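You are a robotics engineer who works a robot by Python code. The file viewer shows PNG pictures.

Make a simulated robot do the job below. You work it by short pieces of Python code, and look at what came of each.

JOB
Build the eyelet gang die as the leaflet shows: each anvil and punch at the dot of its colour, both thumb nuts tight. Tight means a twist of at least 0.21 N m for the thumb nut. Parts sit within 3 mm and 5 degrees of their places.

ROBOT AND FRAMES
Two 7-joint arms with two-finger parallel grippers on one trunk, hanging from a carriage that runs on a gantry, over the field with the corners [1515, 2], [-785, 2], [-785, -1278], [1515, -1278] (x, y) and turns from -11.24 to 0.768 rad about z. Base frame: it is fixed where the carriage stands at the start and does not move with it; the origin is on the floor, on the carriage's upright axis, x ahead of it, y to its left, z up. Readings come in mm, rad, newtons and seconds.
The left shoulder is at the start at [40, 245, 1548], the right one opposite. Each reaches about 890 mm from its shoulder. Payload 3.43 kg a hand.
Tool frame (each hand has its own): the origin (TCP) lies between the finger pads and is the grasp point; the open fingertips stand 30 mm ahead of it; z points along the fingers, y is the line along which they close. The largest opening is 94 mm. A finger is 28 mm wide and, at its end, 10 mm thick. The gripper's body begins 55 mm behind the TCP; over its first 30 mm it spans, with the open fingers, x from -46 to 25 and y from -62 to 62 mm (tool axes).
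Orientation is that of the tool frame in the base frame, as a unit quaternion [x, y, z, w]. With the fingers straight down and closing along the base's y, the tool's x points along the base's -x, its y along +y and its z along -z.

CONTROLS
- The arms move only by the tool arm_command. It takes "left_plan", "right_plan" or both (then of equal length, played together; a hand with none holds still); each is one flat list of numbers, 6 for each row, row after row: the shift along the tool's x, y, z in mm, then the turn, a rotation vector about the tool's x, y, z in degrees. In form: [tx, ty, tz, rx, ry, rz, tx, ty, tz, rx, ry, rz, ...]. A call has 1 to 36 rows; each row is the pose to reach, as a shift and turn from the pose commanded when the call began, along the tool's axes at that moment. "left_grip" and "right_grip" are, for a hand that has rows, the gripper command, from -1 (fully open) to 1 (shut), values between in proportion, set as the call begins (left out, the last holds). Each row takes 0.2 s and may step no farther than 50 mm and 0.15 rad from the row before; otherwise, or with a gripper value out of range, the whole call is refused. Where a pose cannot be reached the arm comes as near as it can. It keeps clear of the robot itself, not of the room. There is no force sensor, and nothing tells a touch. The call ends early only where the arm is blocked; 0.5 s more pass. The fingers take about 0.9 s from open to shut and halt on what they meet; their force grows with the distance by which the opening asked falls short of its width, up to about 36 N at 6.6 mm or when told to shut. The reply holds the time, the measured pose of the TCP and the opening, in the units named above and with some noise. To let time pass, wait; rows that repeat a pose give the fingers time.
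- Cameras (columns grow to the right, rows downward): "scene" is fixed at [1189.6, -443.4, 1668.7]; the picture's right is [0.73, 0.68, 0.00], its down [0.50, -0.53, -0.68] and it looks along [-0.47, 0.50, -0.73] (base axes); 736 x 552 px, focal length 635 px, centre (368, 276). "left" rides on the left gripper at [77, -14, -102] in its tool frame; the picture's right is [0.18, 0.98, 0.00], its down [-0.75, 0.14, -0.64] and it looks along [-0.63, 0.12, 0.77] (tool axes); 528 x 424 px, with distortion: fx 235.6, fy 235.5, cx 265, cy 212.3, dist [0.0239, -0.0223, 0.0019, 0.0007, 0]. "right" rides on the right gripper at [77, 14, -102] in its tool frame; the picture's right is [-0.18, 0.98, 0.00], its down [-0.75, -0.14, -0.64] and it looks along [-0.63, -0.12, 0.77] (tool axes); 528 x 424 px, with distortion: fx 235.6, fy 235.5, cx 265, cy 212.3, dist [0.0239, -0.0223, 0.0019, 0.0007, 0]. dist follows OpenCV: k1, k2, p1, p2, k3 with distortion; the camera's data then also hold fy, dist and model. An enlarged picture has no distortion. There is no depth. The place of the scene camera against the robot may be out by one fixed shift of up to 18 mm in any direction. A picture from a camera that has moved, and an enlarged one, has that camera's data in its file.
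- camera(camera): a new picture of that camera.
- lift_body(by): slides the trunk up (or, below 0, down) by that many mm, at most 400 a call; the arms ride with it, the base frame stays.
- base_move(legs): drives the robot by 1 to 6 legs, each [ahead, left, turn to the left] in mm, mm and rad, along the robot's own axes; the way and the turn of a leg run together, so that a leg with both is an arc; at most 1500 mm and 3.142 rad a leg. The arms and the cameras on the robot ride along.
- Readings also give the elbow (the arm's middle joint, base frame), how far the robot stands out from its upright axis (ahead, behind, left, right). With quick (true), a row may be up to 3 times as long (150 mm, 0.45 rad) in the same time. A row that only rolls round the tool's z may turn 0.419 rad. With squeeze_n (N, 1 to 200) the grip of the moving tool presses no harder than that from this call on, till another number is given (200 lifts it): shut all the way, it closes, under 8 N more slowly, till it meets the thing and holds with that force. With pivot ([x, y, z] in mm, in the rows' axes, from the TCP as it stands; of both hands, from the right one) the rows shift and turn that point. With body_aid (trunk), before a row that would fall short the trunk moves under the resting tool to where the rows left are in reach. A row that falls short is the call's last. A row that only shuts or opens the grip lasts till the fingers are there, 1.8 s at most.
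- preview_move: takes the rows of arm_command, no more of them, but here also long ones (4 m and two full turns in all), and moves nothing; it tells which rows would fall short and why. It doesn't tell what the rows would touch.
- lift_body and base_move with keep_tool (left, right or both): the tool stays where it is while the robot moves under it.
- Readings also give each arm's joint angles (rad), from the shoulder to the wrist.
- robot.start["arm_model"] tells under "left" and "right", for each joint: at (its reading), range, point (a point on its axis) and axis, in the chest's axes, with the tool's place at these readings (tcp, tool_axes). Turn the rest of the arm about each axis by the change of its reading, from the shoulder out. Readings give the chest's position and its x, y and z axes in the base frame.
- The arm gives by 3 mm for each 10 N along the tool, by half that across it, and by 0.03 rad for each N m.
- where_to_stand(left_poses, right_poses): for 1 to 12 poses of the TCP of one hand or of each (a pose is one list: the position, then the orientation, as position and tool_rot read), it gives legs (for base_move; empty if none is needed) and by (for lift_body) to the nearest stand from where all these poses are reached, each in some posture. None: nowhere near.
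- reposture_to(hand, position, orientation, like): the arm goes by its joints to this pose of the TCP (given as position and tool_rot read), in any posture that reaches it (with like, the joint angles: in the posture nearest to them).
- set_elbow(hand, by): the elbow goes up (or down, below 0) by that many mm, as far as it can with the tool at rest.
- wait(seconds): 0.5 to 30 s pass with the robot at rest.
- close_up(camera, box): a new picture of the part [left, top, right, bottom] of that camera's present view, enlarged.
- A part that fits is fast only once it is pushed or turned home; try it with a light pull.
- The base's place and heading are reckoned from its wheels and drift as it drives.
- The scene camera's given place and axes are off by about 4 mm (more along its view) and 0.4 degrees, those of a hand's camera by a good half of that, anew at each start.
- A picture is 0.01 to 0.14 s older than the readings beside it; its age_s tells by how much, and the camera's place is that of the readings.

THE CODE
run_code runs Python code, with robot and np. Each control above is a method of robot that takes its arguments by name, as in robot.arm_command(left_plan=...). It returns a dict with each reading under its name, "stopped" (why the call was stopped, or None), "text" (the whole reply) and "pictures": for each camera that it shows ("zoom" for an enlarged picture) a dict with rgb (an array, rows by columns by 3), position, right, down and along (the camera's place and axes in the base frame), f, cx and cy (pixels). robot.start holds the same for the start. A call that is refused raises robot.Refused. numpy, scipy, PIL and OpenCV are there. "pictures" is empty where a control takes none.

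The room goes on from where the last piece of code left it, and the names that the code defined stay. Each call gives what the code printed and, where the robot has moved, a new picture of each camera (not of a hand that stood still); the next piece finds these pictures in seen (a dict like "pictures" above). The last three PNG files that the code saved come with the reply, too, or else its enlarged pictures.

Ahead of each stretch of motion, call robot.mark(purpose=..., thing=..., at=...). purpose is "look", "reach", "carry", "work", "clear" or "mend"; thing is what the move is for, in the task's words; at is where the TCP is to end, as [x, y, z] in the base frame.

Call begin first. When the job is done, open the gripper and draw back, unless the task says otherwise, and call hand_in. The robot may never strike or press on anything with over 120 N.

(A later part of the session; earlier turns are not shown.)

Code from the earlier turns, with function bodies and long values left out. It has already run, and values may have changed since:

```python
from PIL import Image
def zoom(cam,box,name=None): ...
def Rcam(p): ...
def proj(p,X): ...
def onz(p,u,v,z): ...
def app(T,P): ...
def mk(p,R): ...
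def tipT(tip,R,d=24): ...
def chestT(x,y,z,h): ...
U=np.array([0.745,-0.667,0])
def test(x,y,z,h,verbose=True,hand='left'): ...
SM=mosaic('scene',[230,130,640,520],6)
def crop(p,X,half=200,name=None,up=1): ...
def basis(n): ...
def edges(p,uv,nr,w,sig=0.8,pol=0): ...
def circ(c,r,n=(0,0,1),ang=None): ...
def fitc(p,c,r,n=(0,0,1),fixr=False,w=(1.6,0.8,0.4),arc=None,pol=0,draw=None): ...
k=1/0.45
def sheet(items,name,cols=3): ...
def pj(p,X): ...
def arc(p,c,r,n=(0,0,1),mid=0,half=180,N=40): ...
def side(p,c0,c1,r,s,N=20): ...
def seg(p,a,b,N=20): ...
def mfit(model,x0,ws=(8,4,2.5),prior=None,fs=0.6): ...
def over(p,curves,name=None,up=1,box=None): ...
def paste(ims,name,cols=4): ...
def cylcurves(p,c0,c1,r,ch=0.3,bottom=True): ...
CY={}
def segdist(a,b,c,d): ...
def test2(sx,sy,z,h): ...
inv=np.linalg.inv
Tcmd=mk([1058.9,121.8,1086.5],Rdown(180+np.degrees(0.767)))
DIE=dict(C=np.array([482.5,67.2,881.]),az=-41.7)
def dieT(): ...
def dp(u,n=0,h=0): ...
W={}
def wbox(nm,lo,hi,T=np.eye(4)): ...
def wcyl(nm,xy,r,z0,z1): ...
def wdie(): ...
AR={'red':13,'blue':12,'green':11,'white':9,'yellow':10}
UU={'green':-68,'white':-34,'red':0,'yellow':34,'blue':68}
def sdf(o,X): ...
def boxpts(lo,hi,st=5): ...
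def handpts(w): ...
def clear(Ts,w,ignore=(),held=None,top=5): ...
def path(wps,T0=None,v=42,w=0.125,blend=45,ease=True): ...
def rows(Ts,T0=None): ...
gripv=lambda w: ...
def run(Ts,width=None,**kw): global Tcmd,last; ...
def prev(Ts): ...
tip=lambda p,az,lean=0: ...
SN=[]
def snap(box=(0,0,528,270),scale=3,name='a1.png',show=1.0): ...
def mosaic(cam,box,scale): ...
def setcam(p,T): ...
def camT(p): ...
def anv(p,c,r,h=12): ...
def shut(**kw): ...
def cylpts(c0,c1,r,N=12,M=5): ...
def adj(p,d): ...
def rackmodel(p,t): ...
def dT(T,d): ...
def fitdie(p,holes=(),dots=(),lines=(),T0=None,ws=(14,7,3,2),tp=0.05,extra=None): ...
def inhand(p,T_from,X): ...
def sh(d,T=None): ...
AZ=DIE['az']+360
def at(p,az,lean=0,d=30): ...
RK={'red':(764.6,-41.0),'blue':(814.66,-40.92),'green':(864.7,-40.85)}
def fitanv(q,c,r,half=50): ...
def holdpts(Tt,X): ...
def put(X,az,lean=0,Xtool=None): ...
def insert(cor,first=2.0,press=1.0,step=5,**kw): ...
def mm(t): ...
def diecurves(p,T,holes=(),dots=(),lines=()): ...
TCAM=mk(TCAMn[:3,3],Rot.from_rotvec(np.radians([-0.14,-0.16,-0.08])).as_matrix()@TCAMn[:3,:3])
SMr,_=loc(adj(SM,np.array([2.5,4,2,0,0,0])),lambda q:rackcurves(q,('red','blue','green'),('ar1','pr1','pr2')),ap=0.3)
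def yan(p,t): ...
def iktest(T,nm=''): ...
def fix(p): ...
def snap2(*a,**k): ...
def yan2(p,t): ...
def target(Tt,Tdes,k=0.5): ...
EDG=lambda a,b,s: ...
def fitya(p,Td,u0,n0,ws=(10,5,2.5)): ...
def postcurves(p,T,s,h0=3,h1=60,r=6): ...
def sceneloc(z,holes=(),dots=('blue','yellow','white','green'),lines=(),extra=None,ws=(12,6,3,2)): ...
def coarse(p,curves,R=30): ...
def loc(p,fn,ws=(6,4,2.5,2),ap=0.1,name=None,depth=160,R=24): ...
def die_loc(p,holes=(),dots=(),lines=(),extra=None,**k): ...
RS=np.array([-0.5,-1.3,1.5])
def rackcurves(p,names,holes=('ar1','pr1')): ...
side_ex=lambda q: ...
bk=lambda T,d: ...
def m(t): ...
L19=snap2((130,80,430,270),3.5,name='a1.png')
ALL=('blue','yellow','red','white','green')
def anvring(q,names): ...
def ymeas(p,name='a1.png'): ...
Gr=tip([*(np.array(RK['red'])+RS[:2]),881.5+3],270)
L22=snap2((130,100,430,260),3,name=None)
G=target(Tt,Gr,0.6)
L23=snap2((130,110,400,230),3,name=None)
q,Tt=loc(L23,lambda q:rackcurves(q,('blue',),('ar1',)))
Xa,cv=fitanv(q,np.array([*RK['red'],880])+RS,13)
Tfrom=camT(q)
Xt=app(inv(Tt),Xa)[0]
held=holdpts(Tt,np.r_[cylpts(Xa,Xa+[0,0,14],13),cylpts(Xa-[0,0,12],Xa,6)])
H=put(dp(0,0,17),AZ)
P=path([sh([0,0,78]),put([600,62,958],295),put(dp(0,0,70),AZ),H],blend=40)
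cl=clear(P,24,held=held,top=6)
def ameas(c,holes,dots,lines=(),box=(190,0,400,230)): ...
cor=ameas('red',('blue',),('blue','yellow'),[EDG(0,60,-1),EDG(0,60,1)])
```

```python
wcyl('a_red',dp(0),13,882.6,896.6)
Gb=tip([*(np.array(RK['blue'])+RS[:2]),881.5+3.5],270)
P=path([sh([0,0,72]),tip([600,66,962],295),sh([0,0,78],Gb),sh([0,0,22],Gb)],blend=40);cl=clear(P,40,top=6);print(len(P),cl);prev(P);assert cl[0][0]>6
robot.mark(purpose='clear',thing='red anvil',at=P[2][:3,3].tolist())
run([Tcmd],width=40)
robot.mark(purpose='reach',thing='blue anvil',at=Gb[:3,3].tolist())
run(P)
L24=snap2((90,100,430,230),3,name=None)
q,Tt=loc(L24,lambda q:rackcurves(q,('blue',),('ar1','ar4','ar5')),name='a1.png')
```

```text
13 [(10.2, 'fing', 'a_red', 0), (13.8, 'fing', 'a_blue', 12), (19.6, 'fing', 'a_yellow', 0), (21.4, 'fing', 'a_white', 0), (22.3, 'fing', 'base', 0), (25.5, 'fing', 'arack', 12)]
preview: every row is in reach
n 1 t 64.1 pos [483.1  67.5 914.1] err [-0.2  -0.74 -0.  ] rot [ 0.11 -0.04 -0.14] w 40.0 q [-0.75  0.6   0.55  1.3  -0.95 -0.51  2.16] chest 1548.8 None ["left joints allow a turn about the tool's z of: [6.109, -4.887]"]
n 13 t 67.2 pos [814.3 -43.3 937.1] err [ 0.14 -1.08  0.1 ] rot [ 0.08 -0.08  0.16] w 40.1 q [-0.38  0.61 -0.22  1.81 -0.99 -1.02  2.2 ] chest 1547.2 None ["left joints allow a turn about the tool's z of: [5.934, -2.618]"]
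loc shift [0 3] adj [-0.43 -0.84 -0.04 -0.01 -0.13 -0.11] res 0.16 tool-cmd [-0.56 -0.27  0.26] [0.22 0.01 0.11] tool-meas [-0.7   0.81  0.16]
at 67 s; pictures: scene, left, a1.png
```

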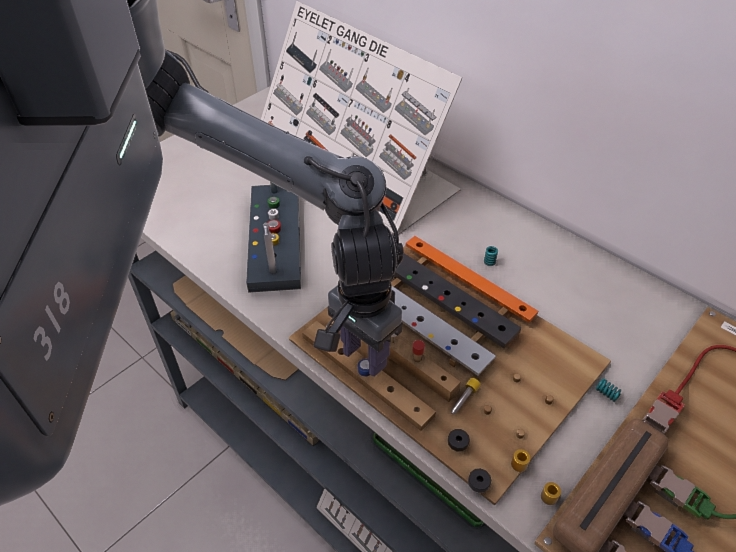

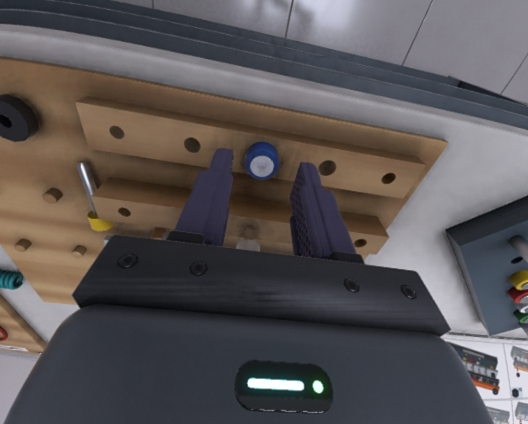

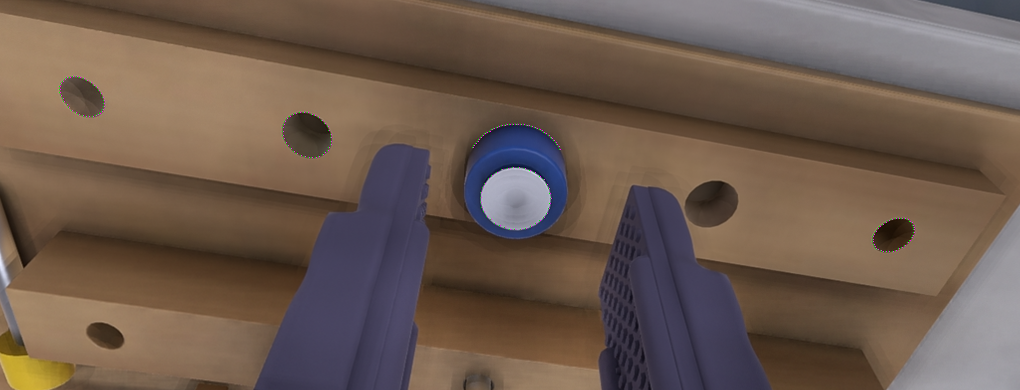

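```python
W.pop('a_blue');G=target(Tt,Gb,0.6);run(path([G],v=25));shut()
L25=snap2((60,100,430,230),3,name=None)
q,Tt=loc(L25,lambda q:rackcurves(q,(),('ar1','ar4','ar5','pr2')))
Xa,cv=fitanv(q,np.array([*RK['blue'],880])+RS,12);Tfrom=camT(q);Xt=app(inv(Tt),Xa)[0];print(Xa,Xt)
held=holdpts(Tt,np.r_[cylpts(Xa,Xa+[0,0,14],12),cylpts(Xa-[0,0,12],Xa,5.5)])
H=put(dp(68,0,17),AZ+12)
P=path([sh([0,0,78]),put(dp(95,75,76),305),put(dp(62,5,62),AZ+12),H],blend=35);cl=clear(P,22,held=held,top=6);print(len(P),cl,clear([put(dp(68),AZ+12)],22));prev(P)
assert cl[0][0]>4 and abs(Xt[1])<1
robot.mark(purpose='carry',thing='blue anvil',at=put(dp(68),AZ+12)[:3,3].tolist())
run(P)
p=snap2((140,0,420,270),3)
```

```text
n 3 t 68.0 pos [813.4 -41.8 915. ] err [-1.09  0.26  0.15] rot [ 0.08 -0.08  0.16] w 40.1 q [-0.37  0.61 -0.27  1.74 -0.87 -0.99  2.1 ] chest 1547.2 None ["left joints allow a turn about the tool's z of: [5.934, -2.618]"]
n 1 t 68.8 pos [814.1 -41.4 915. ] err [-0.39  0.66  0.15] rot [ 0.08 -0.08  0.16] w 22.4 q [-0.37  0.61 -0.27  1.74 -0.87 -0.99  2.1 ] chest 1547.2 None ["left joints allow a turn about the tool's z of: [5.934, -2.618]"]
loc shift [-3  0] adj [-0.81 -0.52  0.91 -0.06  0.01 -0.04] res 0.16 tool-cmd [-0.48  0.65  0.06] [ 0.08 -0.06  0.14] tool-meas [-0.09 -0.01 -0.1 ]
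[813.57 -42.12 881.5 ] [ 0.75  0.48 33.4 ]
13 [(5.0, 'held', 'base', 12), (8.9, 'held', 'arack', 0), (10.9, 'body', 'neartip', 12), (11.9, 'fing', 'a_yellow', 12), (12.7, 'held', 'a_yellow', 12), (15.0, 'fing', 'nearpost', 9)] [(3.4, 'fing', 'base', 0), (8.9, 'body', 'nearpost', 0), (10.0, 'fing', 'a_yellow', 0), (10.9, 'body', 'neartip', 0), (20.0, 'fing', 'nearpost', 0)]
preview: every row is in reach
n 13 t 71.9 pos [532.4  23.2 933.4] err [ 0.03 -0.06  0.4 ] rot [ 0.22 -0.06 -0.11] w 22.4 q [-0.81  0.43  0.62  1.57 -1.   -0.68  2.42] chest 1548.5 None ["left joints allow a turn about the tool's z of: [6.283, -2.443]"]
at 72 s; pictures: scene, left, a1.png
```

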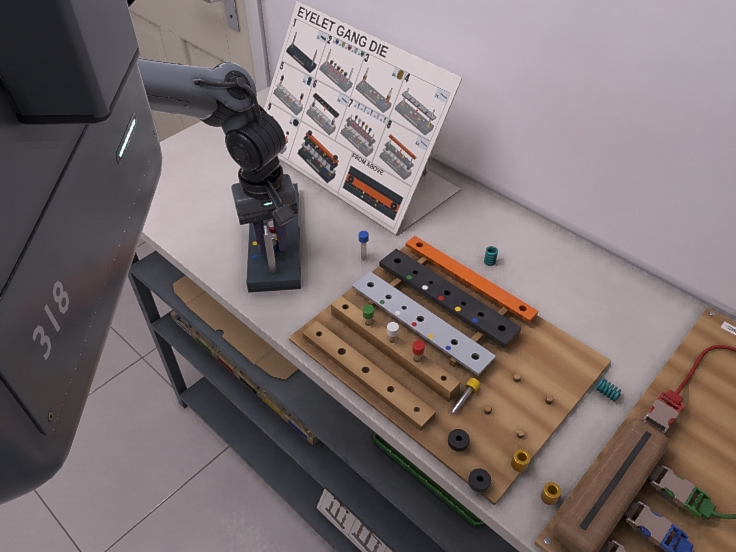

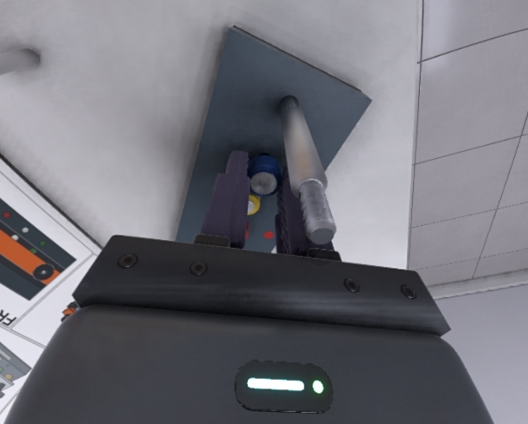

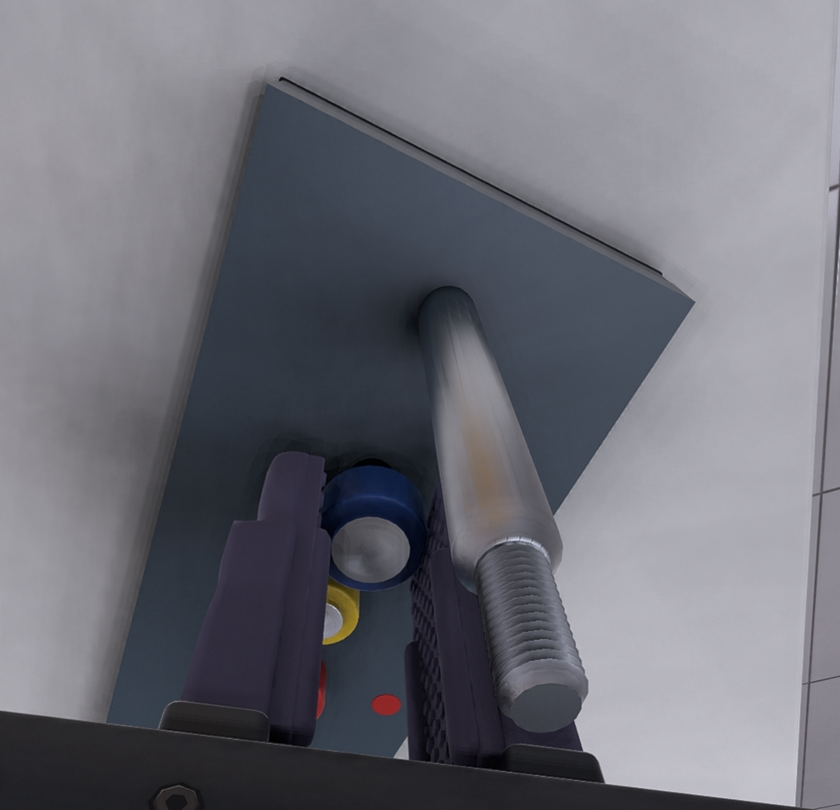

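```python
q19,_=die_loc(L19,(),ALL,[EDG(-95,125,-1)],lambda q:postcurves(q,dieT(),1,3,30))
print(app(inv(dieT()),onz(q19,30,117,DIE['C'][2])))
xe,e=mfit(lambda t:[(q19,seg(q19,dp(t[0],-43),dp(t[0],-25)))],[130],ws=(8,3));print(xe);UE=xe[0]
END=lambda s:((UE*s,-42,0),(UE*s,42,0))
def bmeas(p):
    q,Tt=die_loc(p,(),('red',),[EDG(80,125,-1),EDG(10,125,1),END(1)],lambda q:postcurves(q,dieT(),1,25,85)+[(q,arc(q,dp(108),6,mid=0,half=60))])
    Xn=inhand(q,Tfrom,Xa);Xf,cv=fitanv(q,Xn,12);cor=dp(68)-Xf
    print('pred',app(inv(dieT()),Xn),'fit',app(inv(dieT()),Xf),'cor',cor)
    m=lambda t:[(q,arc(q,dp(108,0,t[0]),t[1],mid=180,half=170))]
    xx,e=mfit(m,[111,3],ws=(10,5,3));print('post top',xx,e)
    over(q,cv+m(xx)+diecurves(q,dieT(),('blue',),('red',),[EDG(80,125,-1),EDG(10,125,1),END(1)])+postcurves(q,dieT(),1,25,88)+postcurves(q,dieT(),1,92,110,4),'a1.png',up=1.3);return cor
cor=bmeas(p)
```

```text
loc shift [12 -1] adj [ 2.38 -0.53 -0.46 -0.26  0.01  0.02] res 0.15 tool-cmd [1.48 0.73 0.37] [0.07 0.05 0.17] tool-meas [ 2.31 -0.43 -1.35]
[[129.81 -44.74   0.  ]]
[130.03]
loc shift [-6  5] adj [ 0.   -1.37 -0.97 -0.03 -0.1  -0.04] res 0.08 tool-cmd [ 0.35 -0.17 -0.04] [ 0.23 -0.05  0.09] tool-meas [ 0.33 -0.1  -0.44]
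pred [[68.31  0.24 16.96]] fit [[68.39  0.23 16.96]] cor [ -0.44   0.08 -16.96]
post top [110.85   2.98] 0.2168309771792694
at 72 s; pictures: a1.png
```

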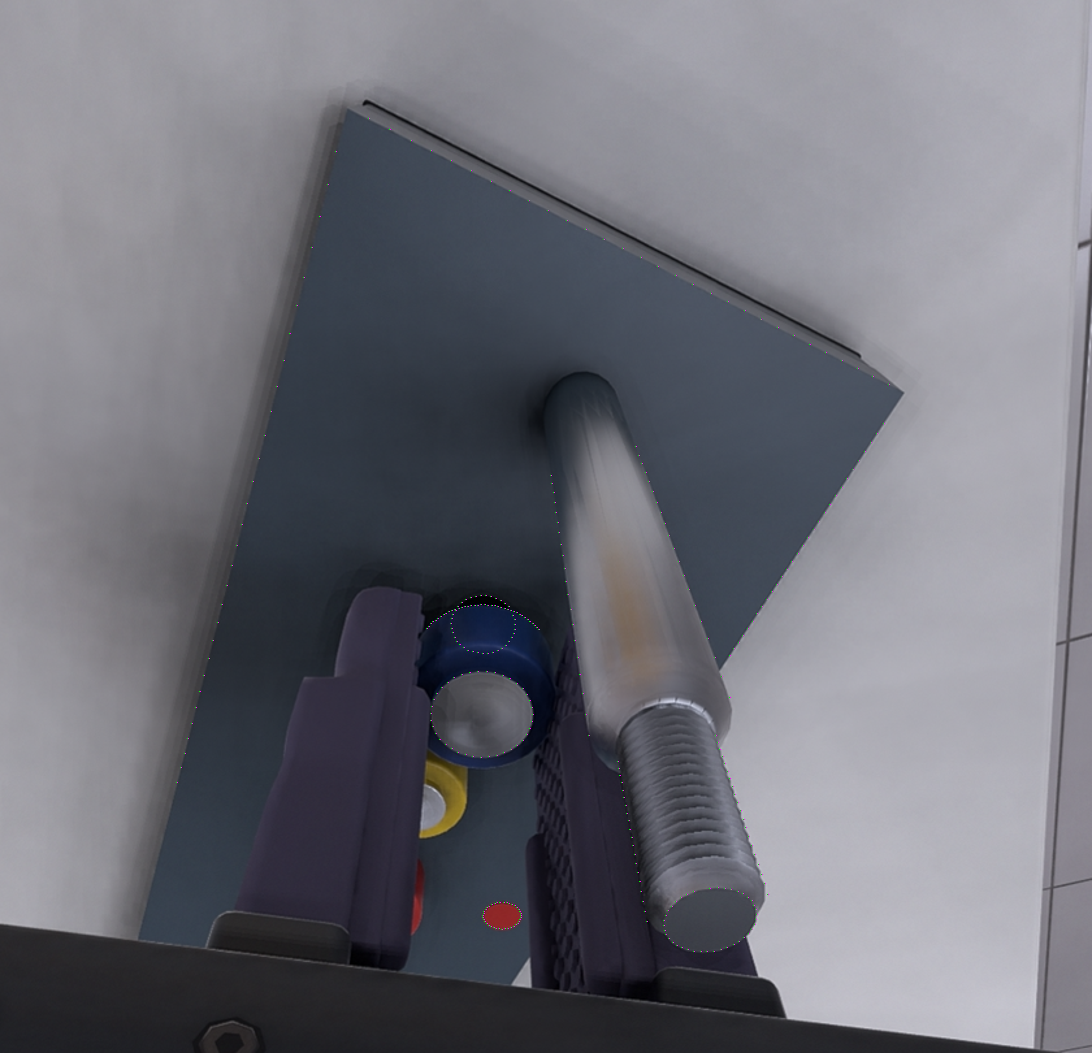

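```python
insert(cor+[-0.1,-0.1,0],press=1.8)
cor=bmeas(snap2((140,0,420,270),3,name=None))
```

```text
n 5 t 73.1 pos [530.9  24.1 915.9] err [-0.93  0.85  1.65] rot [ 0.22 -0.06 -0.11] w 22.4 q [-0.78  0.43  0.59  1.51 -0.95 -0.67  2.37] chest 1548.7 None ["left joints allow a turn about the tool's z of: [6.283, -4.712]"]
loc shift [2 3] adj [-0.08  0.14 -0.56 -0.03 -0.17 -0.07] res 0.09 tool-cmd [0.12 0.39 1.67] [ 0.22 -0.1   0.06] tool-meas [ 1.05 -0.47  0.01]
pred [[67.39  0.13 -0.09]] fit [[67.43  0.12 -0.09]] cor [ 0.35 -0.47  0.09]
numpy/_core/fromnumeric.py:3860: RuntimeWarning: Mean of empty slice.
  return _methods._mean(a, axis=axis, dtype=dtype,
numpy/_core/_methods.py:144: RuntimeWarning: invalid value encountered in scalar divide
  ret = ret.dtype.type(ret / rcount)
post top [111.   3.] nan
at 73 s; pictures: scene, left, a1.png
```

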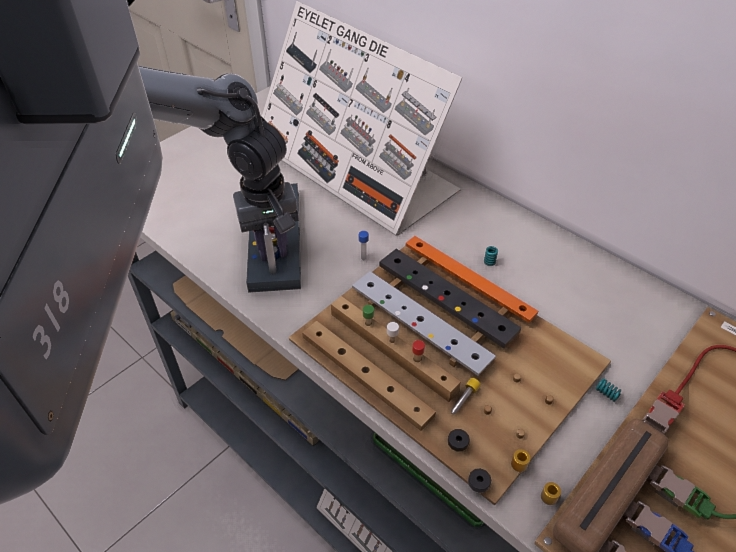

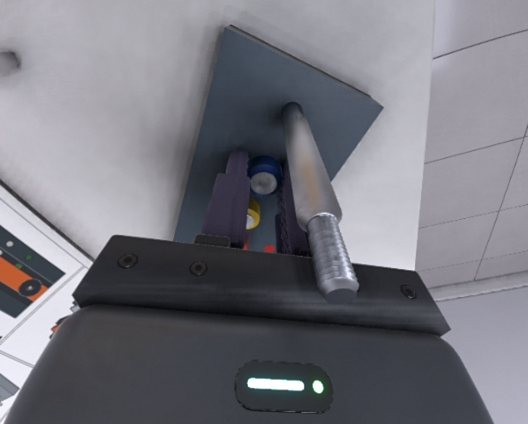

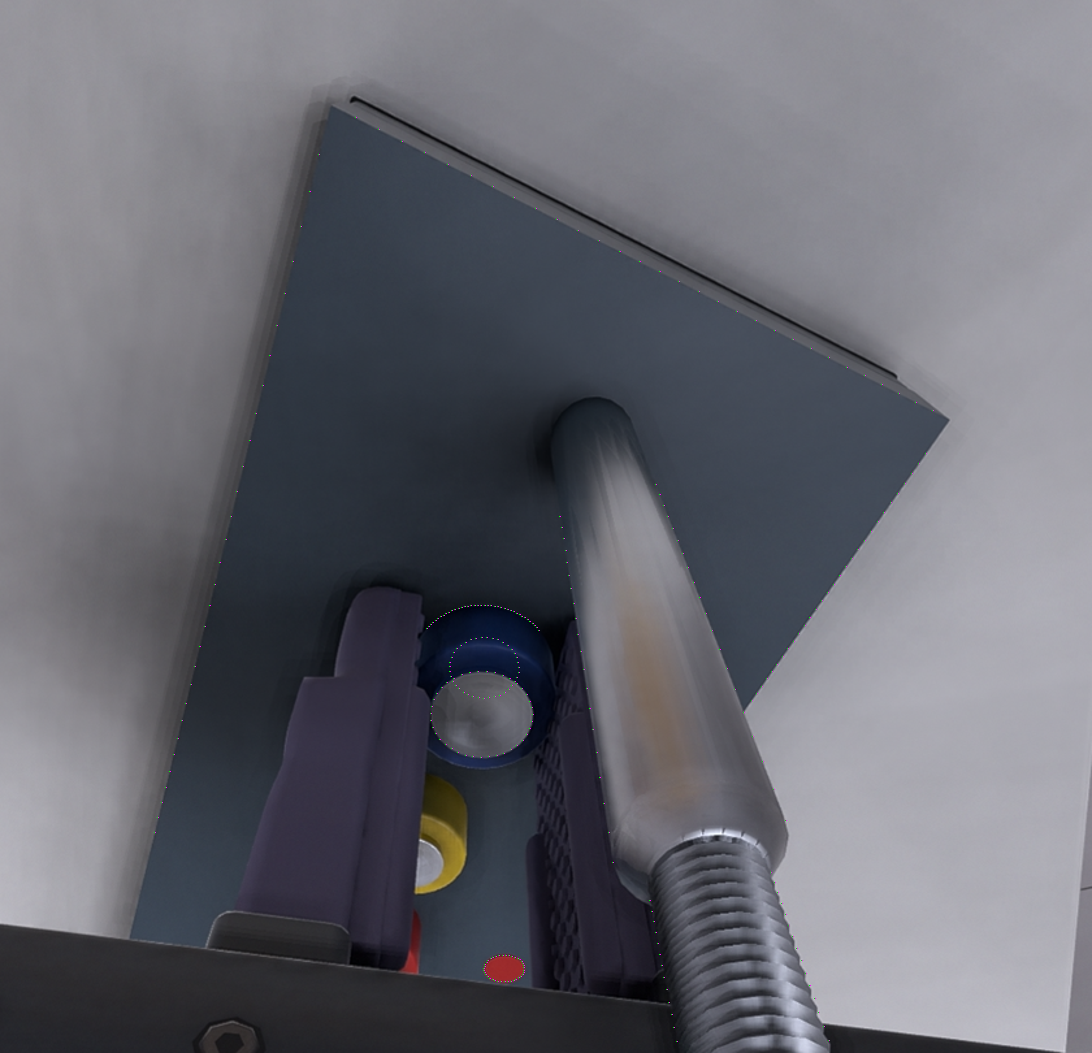

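```python
wcyl('a_blue',dp(68),12,882.6,896.6);wbox('base',[-130,-45,-24],[130,45,0],dieT())
SMw=adj(SMr,np.r_[RS,0,0,0]);SMw['Tcmd']=SMw['Tm']=np.eye(4)
for i,(u,v) in enumerate([(775,666),(862,726),(696,753),(785,817)]):
    c=onz(SMw,u*k,v*k,875.5);wcyl(f'peg{i}',c,5.5,867,876);print(c)
print('board',onz(SMw,893*k,1050*k,867.5),'cushion',onz(SMw,920*k,1050*k,880),onz(SMw,1070*k,795*k,880))
for nm,z0,h in (('sp1',867.5,22),('sp2',859.5,22)):
    c=onz(SMw,*proj(SM,[*CY[nm][:2],862 if nm=='sp1' else 856]),z0)
    x,e=mfit(lambda t:cylcurves(SMw,[t[0],t[1],z0],[t[0],t[1],z0+t[3]],t[2]),[c[0],c[1],11,22],ws=(6,3));print(nm,x,e);CY[nm+'w']=np.r_[x[:2],z0];wcyl(nm,x[:2],11,z0,z0+22)
LS=-38
Gs=at(CY['sp1w']+[0,0,16],190,LS,24);Hs=bk(Gs,32)
P=path([sh([0,0,62]),tip(dp(85,75,80),315),tip([850,20,975],235,-20),sh([-25,-4,38],Hs),Hs],blend=45);cl=clear(P,40,top=6);print(len(P),cl,clear([Gs],40))
Xt=app(inv(Gs),CY['sp1w'])[0]
P2=path([sh([0,0,70],Gs),put([800,10,1000],250,LS),put(dp(-90,20,135),AZ,LS),put(dp(-108,0,114),AZ,LS),put(dp(-108,0,0),AZ,LS)],T0=Gs);print(len(P2),clear(P2,21,ignore=('sp1',)))
prev(P+[Gs]+P2)
```

```text
[985.66 106.55 875.5 ]
[1041.76  106.07  875.5 ]
[986.13  31.32 875.5 ]
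[1042.1    31.64  875.5 ]
board [1147.    -32.37  867.5 ] cushion [1156.89  -30.14  880.  ] [1144.05  140.74  880.  ]
sp1 [1066.21   -5.83   10.9    22.17] 0.20127396507103051
sp2 [1119.82  -13.52   10.9    22.22] 0.22196422312787925
24 [(11.4, 'body', 'neartip', 0), (11.7, 'fing', 'a_blue', 0), (13.1, 'fing', 'nearpost', 2), (13.5, 'fing', 'neartip', 2), (15.7, 'fing', 'a_yellow', 0), (18.3, 'body', 'nearpost', 0)] [(3.3, 'fing', 'tray', 0), (7.1, 'fing', 'peg3', 0), (9.0, 'fing', 'sp1', 0), (11.3, 'fing', 'table', 0), (11.9, 'fing', 'nut2', 0)]
25 [(3.3, 'fing', 'base', 24), (4.5, 'fing', 'farpost', 21), (6.5, 'fing', 'fartip', 21), (8.4, 'body', 'fartip', 24), (12.4, 'fing', 'a_green', 24)]
preview: every row is in reach
at 73 s; pictures: scene
```

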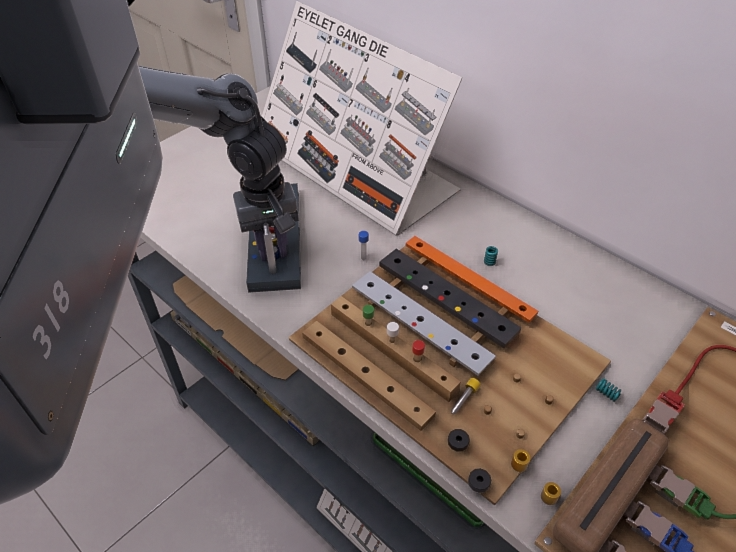

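```python
P=path([sh([-2,2,62]),tip(dp(70,85,80),318),tip([850,20,975],235,-20),sh([-25,-4,38],Hs),Hs],blend=45);cl=clear(P,40,top=4);print(len(P),cl)
robot.mark(purpose='clear',thing='blue anvil',at=P[2][:3,3].tolist())
run([Tcmd],width=38)
robot.mark(purpose='reach',thing='spacer',at=Gs[:3,3].tolist())
run(P)
L26=snap2((150,60,400,240),3.5)
```

```text
25 [(11.0, 'fing', 'a_blue', 0), (12.3, 'body', 'neartip', 0), (14.8, 'fing', 'a_yellow', 0), (18.2, 'body', 'nearpost', 0)]
n 1 t 73.9 pos [532.8  24.4 914.5] err [0.97 1.15 0.25] rot [ 0.14  0.08 -0.11] w 38.3 q [-0.77  0.43  0.58  1.5  -0.94 -0.67  2.37] chest 1548.4 None ["left joints allow a turn about the tool's z of: [6.283, -4.712]"]
n 25 t 79.4 pos [1032.4  -11.4  926.5] err [ 0.14  0.42 -1.13] rot [0.03 0.15 0.09] w 38.3 q [-0.03  0.58 -0.7   1.54 -0.22 -0.45  0.51] chest 1548.6 None ["left joints allow a turn about the tool's z of: [4.538, -2.967]"]
at 79 s; pictures: scene, left, a1.png
```

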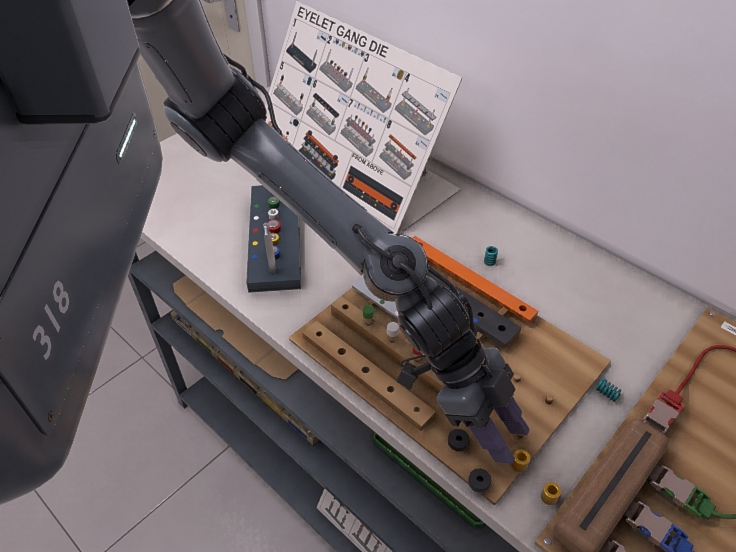

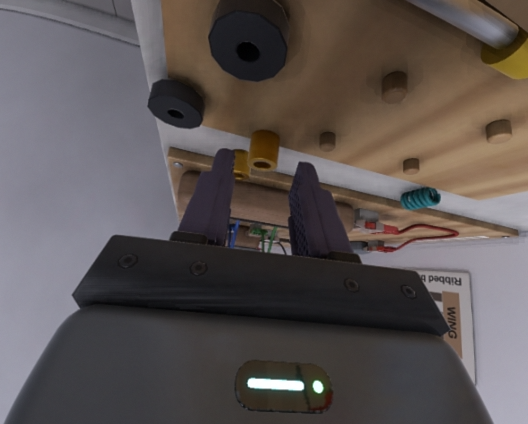

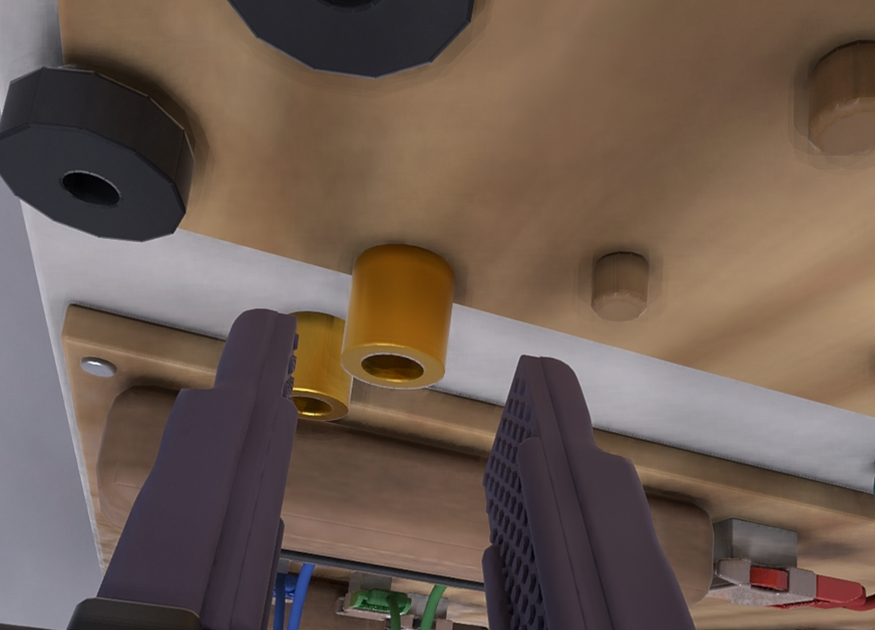

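```python
def spcurves(p,c,inner=True):
    c=np.array(c,float);t=c+[0,0,22]
    L=[arc(p,t-[0,0,.2],10.85,mid=180,half=70),side(p,c+[0,0,1],t-[0,0,1],10.95,1),side(p,c+[0,0,1],t-[0,0,1],10.95,-1),arc(p,c+[0,0,.2],10.85,mid=0,half=60)]
    if inner: L.append(arc(p,t,6.65))
    return [(p,x) for x in L]
def zoomat(X,cam=None,half=44,like=None):
    p0=like if like is not None else SN[-1];c=(np.array(X)-p0['position'])@Rcam(p0);xy=c[:2]/c[2];r2=xy@xy;xy=xy*(1+0.0239*r2-0.0223*r2*r2)
    u,v=265+235.6*xy[0],212.3+235.6*xy[1];hy=half*424/528
    u=min(max(u,half),528-half);v=min(max(v,hy),424-hy)
    p=zoom('left',[int(round(x)) for x in (u-half,v-hy,u+half,v+hy)]);p=setcam(p,camT(p0))
    for k_ in ('Tcmd','Tm'): p[k_]=p0[k_]
    return p
def fitobj(p,fn,x0,prior=None,ws=(6,4,2.5),R=30,name=None):
    x0=np.array(x0,float);s=coarse(p,fn(p,x0),R);d=(x0[:3]-p['position'])@Rcam(p)[:,2];x1=x0.copy();x1[:3]+=Rcam(p)@np.r_[s*d/p['f'],0]
    x,e=mfit(lambda t:fn(p,t),x1,ws=ws,prior=prior);print('fit',x,'shift',s,'res',round(e,2))
    if name: over(p,fn(p,x),name)
    return x
zz=zoomat(CY['sp1w']+[0,0,11],like=L26)
x=fitobj(zz,spcurves,CY['sp1w'],name='a1.png');Tt=camT(zz)@inv(TCAM);print('in tool',app(inv(Tt),x+[0,0,16]),'tool-cmd',Tt[:3,3]-Tcmd[:3,3])
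ZN1=zoomat([985,-36,875],like=L26,half=60);ZN2=zoomat([1042,-65,875],like=L26)
br=lambda p:Image.fromarray((np.clip((p['rgb']/255.)**0.55,0,1)*255).astype(np.uint8))
paste([br(ZN1),br(ZN2)],'a2.png')
```

```text
fit [1064.07   -7.9   869.46] shift [-12   3] res 0.64
in tool [[ 0.59  0.02 53.84]] tool-cmd [-0.37 -1.6   0.64]
at 79 s; pictures: a1.png, a2.png
```

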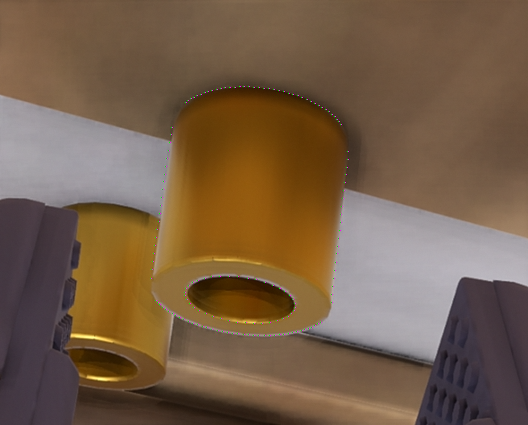

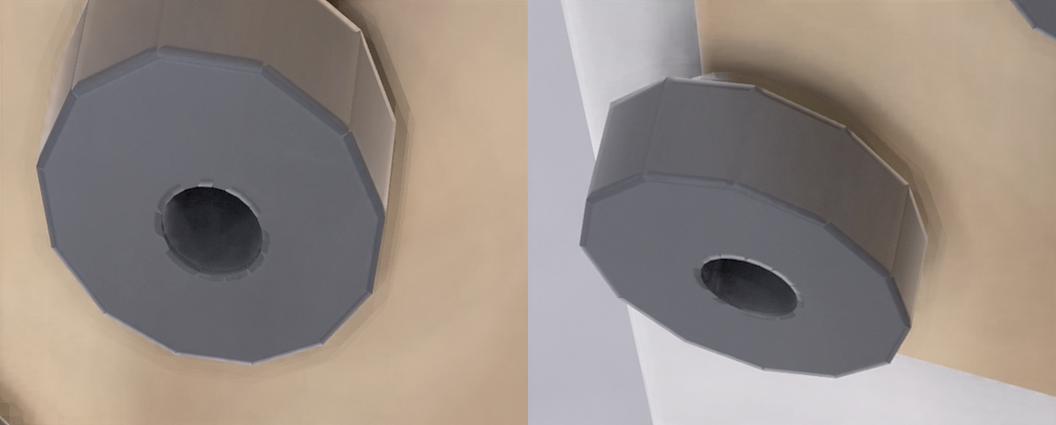

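```python
W.pop('sp1');G=Tcmd@mk([0.3,0,29.9],np.eye(3));run(path([G],v=25));shut()
p=snap2((221,140,309,210),6,name=None)
Tt=camT(p)@inv(TCAM)
def spin(p,c):
    c=np.array(c,float);t=c+[0,0,22]
    return [(p,x) for x in (arc(p,t-[0,0,.2],10.85,mid=180,half=45),arc(p,c+[0,0,.2],10.85,mid=0,half=50),arc(p,t,6.65),arc(p,t-[0,0,.3],10.9,mid=0,half=50))]
c0=app(Tt,[0,0.4,24])[0]-[0,0,16]
Xa=fitobj(p,spin,c0,prior=[1,1,1],name='a1.png');Tfrom=camT(p);Xt=app(inv(Tt),Xa)[0];print(Xt,app(inv(Tt),Xa+[0,0,16]))
```

```text
n 3 t 80.4 pos [1048.7   -7.   904.5] err [-1.45  1.66  0.62] rot [0.03 0.15 0.09] w 38.3 q [ 0.02  0.51 -0.72  1.42 -0.21 -0.41  0.48] chest 1548.6 None ["left joints allow a turn about the tool's z of: [4.712, -2.793]"]
n 1 t 81.1 pos [1049.2   -7.4  904.2] err [-0.95  1.26  0.32] rot [0.03 0.15 0.09] w 20.7 q [ 0.02  0.51 -0.72  1.41 -0.21 -0.41  0.48] chest 1548.6 None ["left joints allow a turn about the tool's z of: [4.712, -2.793]"]
fit [1063.98   -6.1   868.13] shift [-1 -6] res 0.71
[10.04  0.4  37.51] [[ 0.21  0.35 24.89]]
at 81 s; pictures: scene, left, a1.png
```

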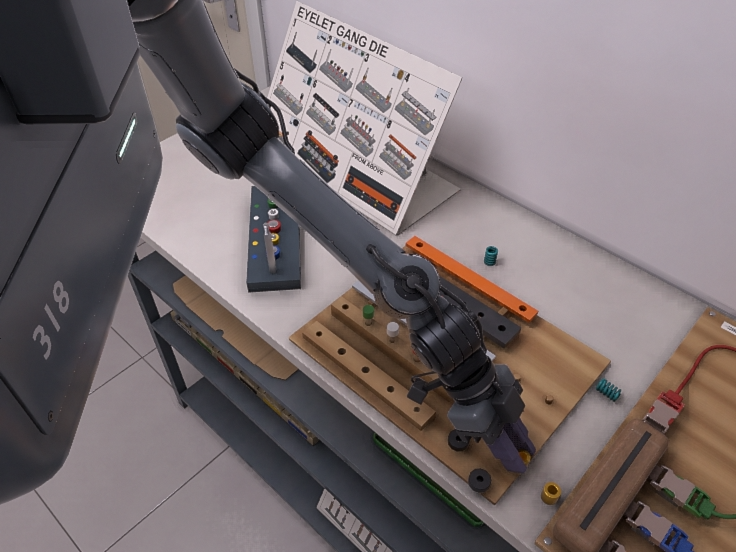

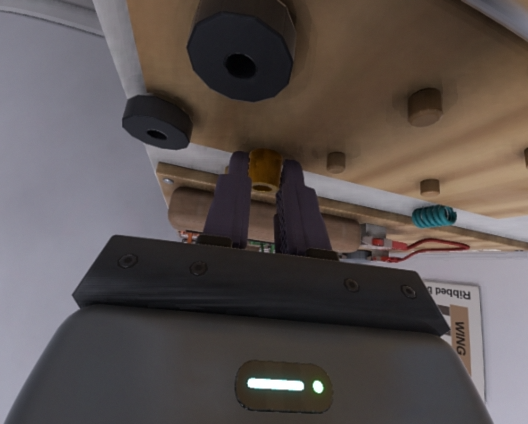

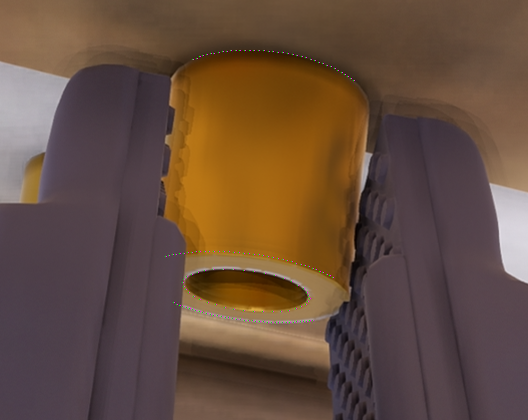

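```python
TCAM[1,3]=-13.95;Tt=Tfrom@inv(TCAM);Xt=app(inv(Tt),Xa)[0]
held=holdpts(Tt,cylpts(Xa,Xa+[0,0,22],11))
H=put(dp(-108,0,114.5),AZ,LS)
P=path([sh([-8,0,75]),put([800,30,1005],245,LS),put(dp(-100,5,138),AZ,LS),H],blend=45);cl=clear(P,21,held=held,top=6);print(len(P),cl);prev(P);assert cl[0][0]>3
robot.mark(purpose='carry',thing='spacer',at=put(dp(-108,0,0),AZ,LS)[:3,3].tolist())
run(P)
L27=snap2((190,0,370,220),4)
zs=zoom('scene',[235,120,325,190],'a2.png')
```

```text
22 [(7.8, 'held', 'fartip', 21), (11.5, 'fing', 'fartip', 21), (21.0, 'held', 'tray', 0), (23.0, 'fing', 'peg3', 0), (23.0, 'held', 'farpost', 21), (25.1, 'fing', 'tray', 0)]
preview: every row is in reach
n 22 t 86.0 pos [ 410.3  129.8 1031.8] err [-2.6   0.13 -1.04] rot [0.17 0.05 0.1 ] w 20.7 q [-0.84  0.29  0.75  1.74 -0.11 -0.95  1.42] chest 1548.8 None ["left joints allow a turn about the tool's z of: [5.061, -4.712]"]
at 86 s; pictures: scene, left, a1.png, a2.png
```

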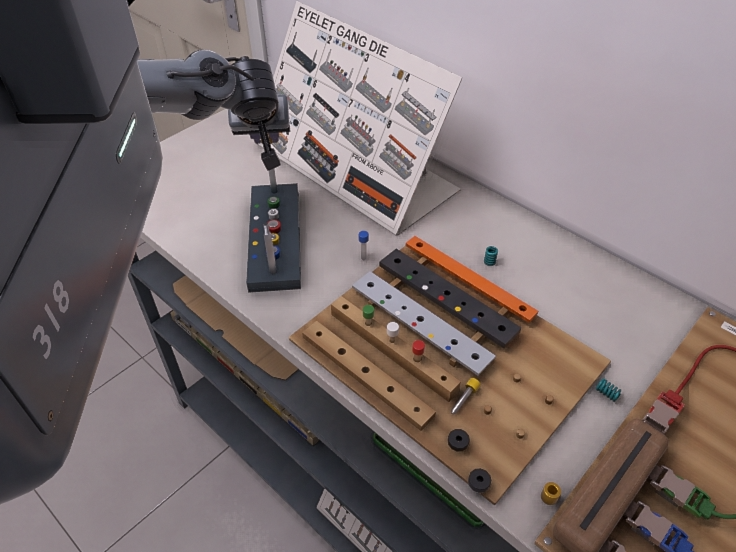

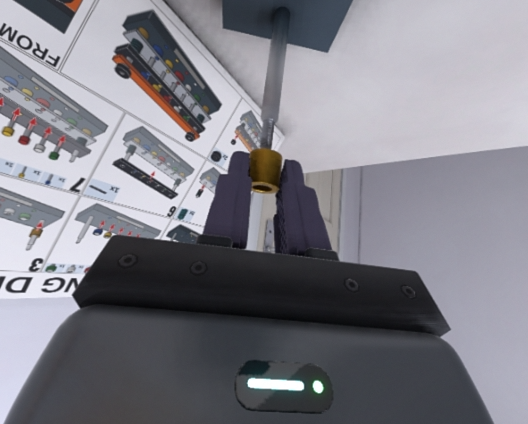

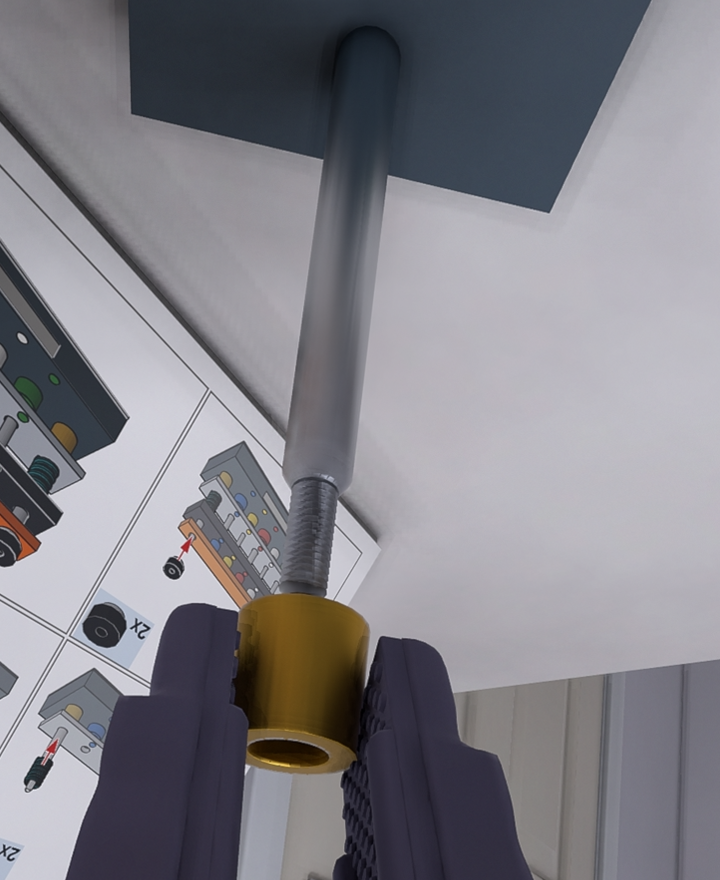

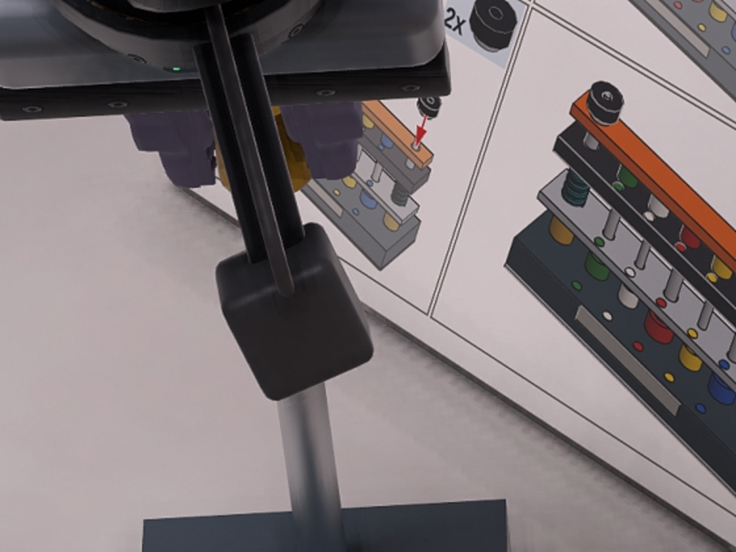

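```python
def postloc(p,s,lines,name='a1.png'):
    ex=lambda q:postcurves(q,dieT(),s,35,86)+postcurves(q,dieT(),s,94,106,3.95)+[(q,arc(q,dp(108*s),6,mid=0,half=70)),(q,arc(q,dp(108*s,0,91.3),4.1,mid=0,half=60))][:1]
    return die_loc(p,(),(),lines,ex,name=name)
q,Tt=postloc(L27,-1,[EDG(-128,-105,-1),EDG(-128,-108,1),END(-1)])
Xn=inhand(q,Tfrom,Xa);Xf=fitobj(q,spin,Xn,prior=[.3,.3,.3],R=4,ws=(3,2));print(app(inv(dieT()),Xn),app(inv(dieT()),Xf));cor=dp(-108)-Xf;print(cor)
```

```text
loc shift [2 3] adj [ 1.36 -0.75  0.67  0.01  0.07 -0.11] res 0.11 tool-cmd [-0.09 -1.28  0.68] [0.35 0.12 0.17] tool-meas [ 2.51 -1.41  1.72]
fit [401.28 138.92 997.66] shift [-1 -1] res 0.3
[[-107.42   -0.95  115.27]] [[-107.65   -0.85  115.06]]
[   0.31    0.87 -115.06]
at 86 s; pictures: a1.png
```

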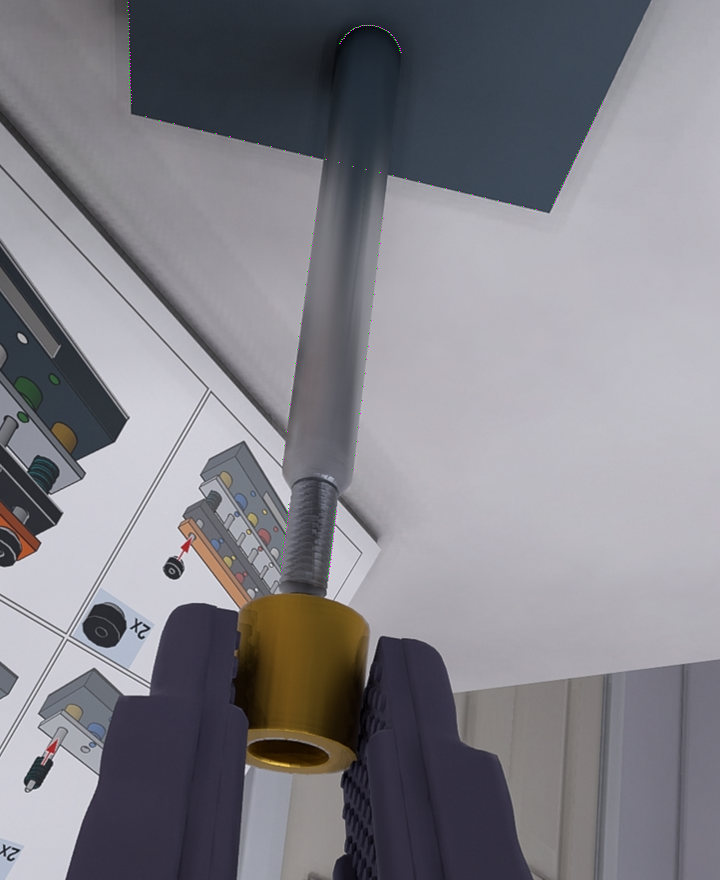

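```python
def down(zs,cor=(0,0),T=None,**kw): return run([sh([cor[0],cor[1],-z],T) for z in zs],**kw)
c2=cor[:2]*0.7;T0=Tcmd.copy();D=-cor[2]
r=down([6,15,23,29,35],c2,T0)
ez=r['left_position'][2]-Tcmd[2,3]
if ez<3.5:
    r=down([45,62,80,96,107,D-2,D+1.2],c2,T0)
    L28=snap2((190,60,370,280),3,name=None)
    q,Tt=die_loc(L28,(),('green',),[EDG(-128,-60,-1),EDG(-128,-60,1),END(-1)],lambda q:postcurves(q,dieT(),-1,30,55)+anvring(q,('green',)),name='a1.png')
    Xn=inhand(q,Tfrom,Xa);print(app(inv(dieT()),Xn))
```

```text
n 5 t 87.4 pos [413.5 130.8 997.7] err [ 0.38  0.53 -0.14] rot [ 0.16 -0.07 -0.15] w 20.3 q [-0.81  0.32  0.67  1.64 -0.03 -0.89  1.41] chest 1548.2 None ["left joints allow a turn about the tool's z of: [5.236, -4.538]"]
n 7 t 89.1 pos [412.7 130.2 920.1] err [-0.42 -0.07  3.52] rot [0.35 0.21 0.09] w 19.5 q [-0.68  0.37  0.5   1.34  0.12 -0.73  1.39] chest 1548.5 None ["left joints allow a turn about the tool's z of: [6.283, -4.189]"]
loc shift [-8  5] adj [ 0.12 -0.38 -0.23 -0.45 -0.14  0.37] res 0.31 tool-cmd [ 0.92 -0.8   2.85] [0.08 0.1  0.52] tool-meas [ 1.33 -0.73 -0.67]
[[-107.11    0.47    1.12]]
at 89 s; pictures: scene, left, a1.png
```

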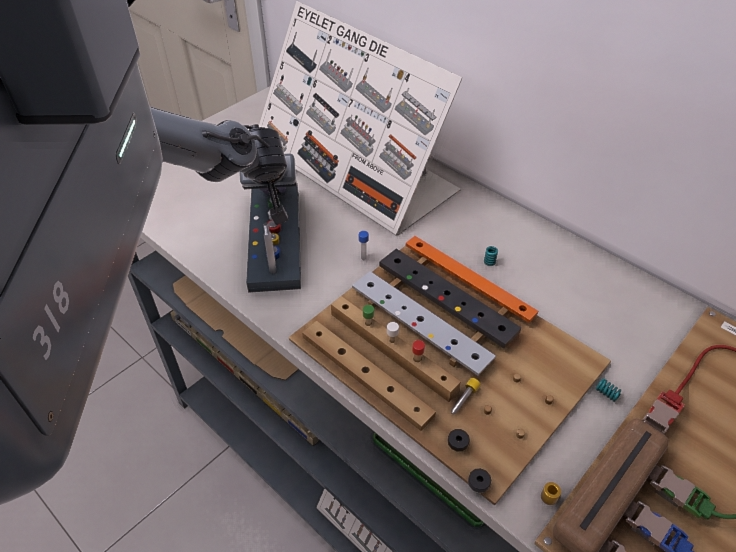

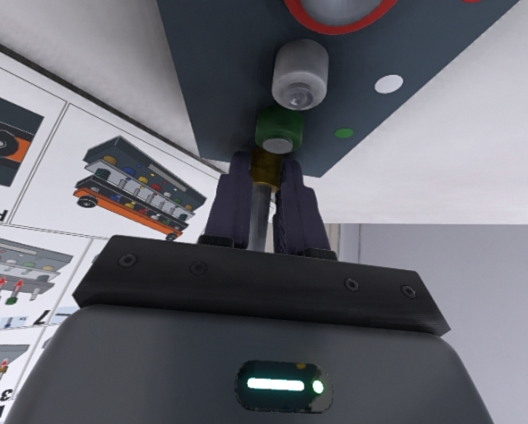

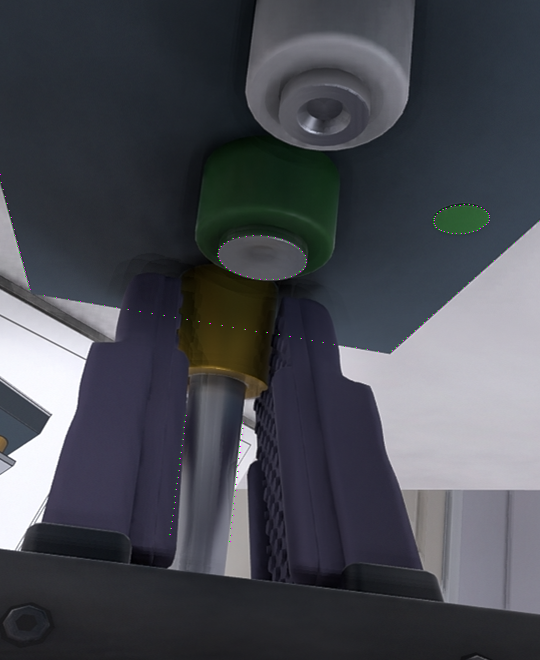

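```python
wcyl('spF',dp(-108),11,882.6,904.6);wbox('board',[1138,-80,856],[1700,430,870]);wbox('cushion',[1146,-70,866],[1230,230,902])
Gs=at(CY['sp2w']+[-0.8,0,16],190,LS,24);Hs=bk(Gs,32)
P=path([sh(10*U+[0,0,115]),tip([800,45,1005],245,LS),sh([-25,-4,42],Hs),Hs],blend=50);cl=clear(P,38,top=6);print(len(P),cl,clear([Gs],38));prev(P+[Gs]);assert cl[0][0]>6
robot.mark(purpose='clear',thing='spacer',at=P[3][:3,3].tolist())
run([Tcmd],width=38)
robot.mark(purpose='reach',thing='second spacer',at=Gs[:3,3].tolist())
run(P)
zz=snap2((221,115,309,185),6,name=None)
x=fitobj(zz,spcurves,CY['sp2w'],name='a1.png');Tt=camT(zz)@inv(TCAM);d_=app(inv(Tt),x+[0,0,16])[0];print('in tool',d_,'tool-cmd',Tt[:3,3]-Tcmd[:3,3])
z=zoom('scene',[225,150,325,290],'a2.png')
```

```text
23 [(8.9, 'fing', 'spF', 0), (11.9, 'fing', 'fartip', 2), (12.4, 'fing', 'farpost', 0), (18.5, 'body', 'fartip', 0), (20.3, 'fing', 'sp2', 22), (23.0, 'fing', 'base', 0)] [(3.3, 'fing', 'table', 0), (7.2, 'fing', 'board', 0), (7.9, 'fing', 'sp2', 0), (8.2, 'fing', 'cushion', 0), (22.4, 'fing', 'tray', 0)]
preview: every row is in reach
n 1 t 89.9 pos [413.  131.1 917.3] err [-0.12  0.83  0.72] rot [ 0.15 -0.1   0.23] w 38.6 q [-0.68  0.37  0.5   1.33  0.11 -0.73  1.39] chest 1548.2 None ["left joints allow a turn about the tool's z of: [6.283, -4.189]"]
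n 23 t 95.0 pos [1084.2  -19.1  920.2] err [-0.86  0.4   0.57] rot [-0.08 -0.19 -0.21] w 38.6 q [-0.05  0.32 -0.48  1.42 -0.29 -0.52  0.25] chest 1548.3 None ["left joints allow a turn about the tool's z of: [4.712, -1.745]"]
fit [1117.74  -16.24  860.93] shift [-18   0] res 0.55
in tool [ 0.88 -1.16 55.52] tool-cmd [-0.79 -1.25  1.4 ]
at 95 s; pictures: scene, left, a1.png, a2.png
```

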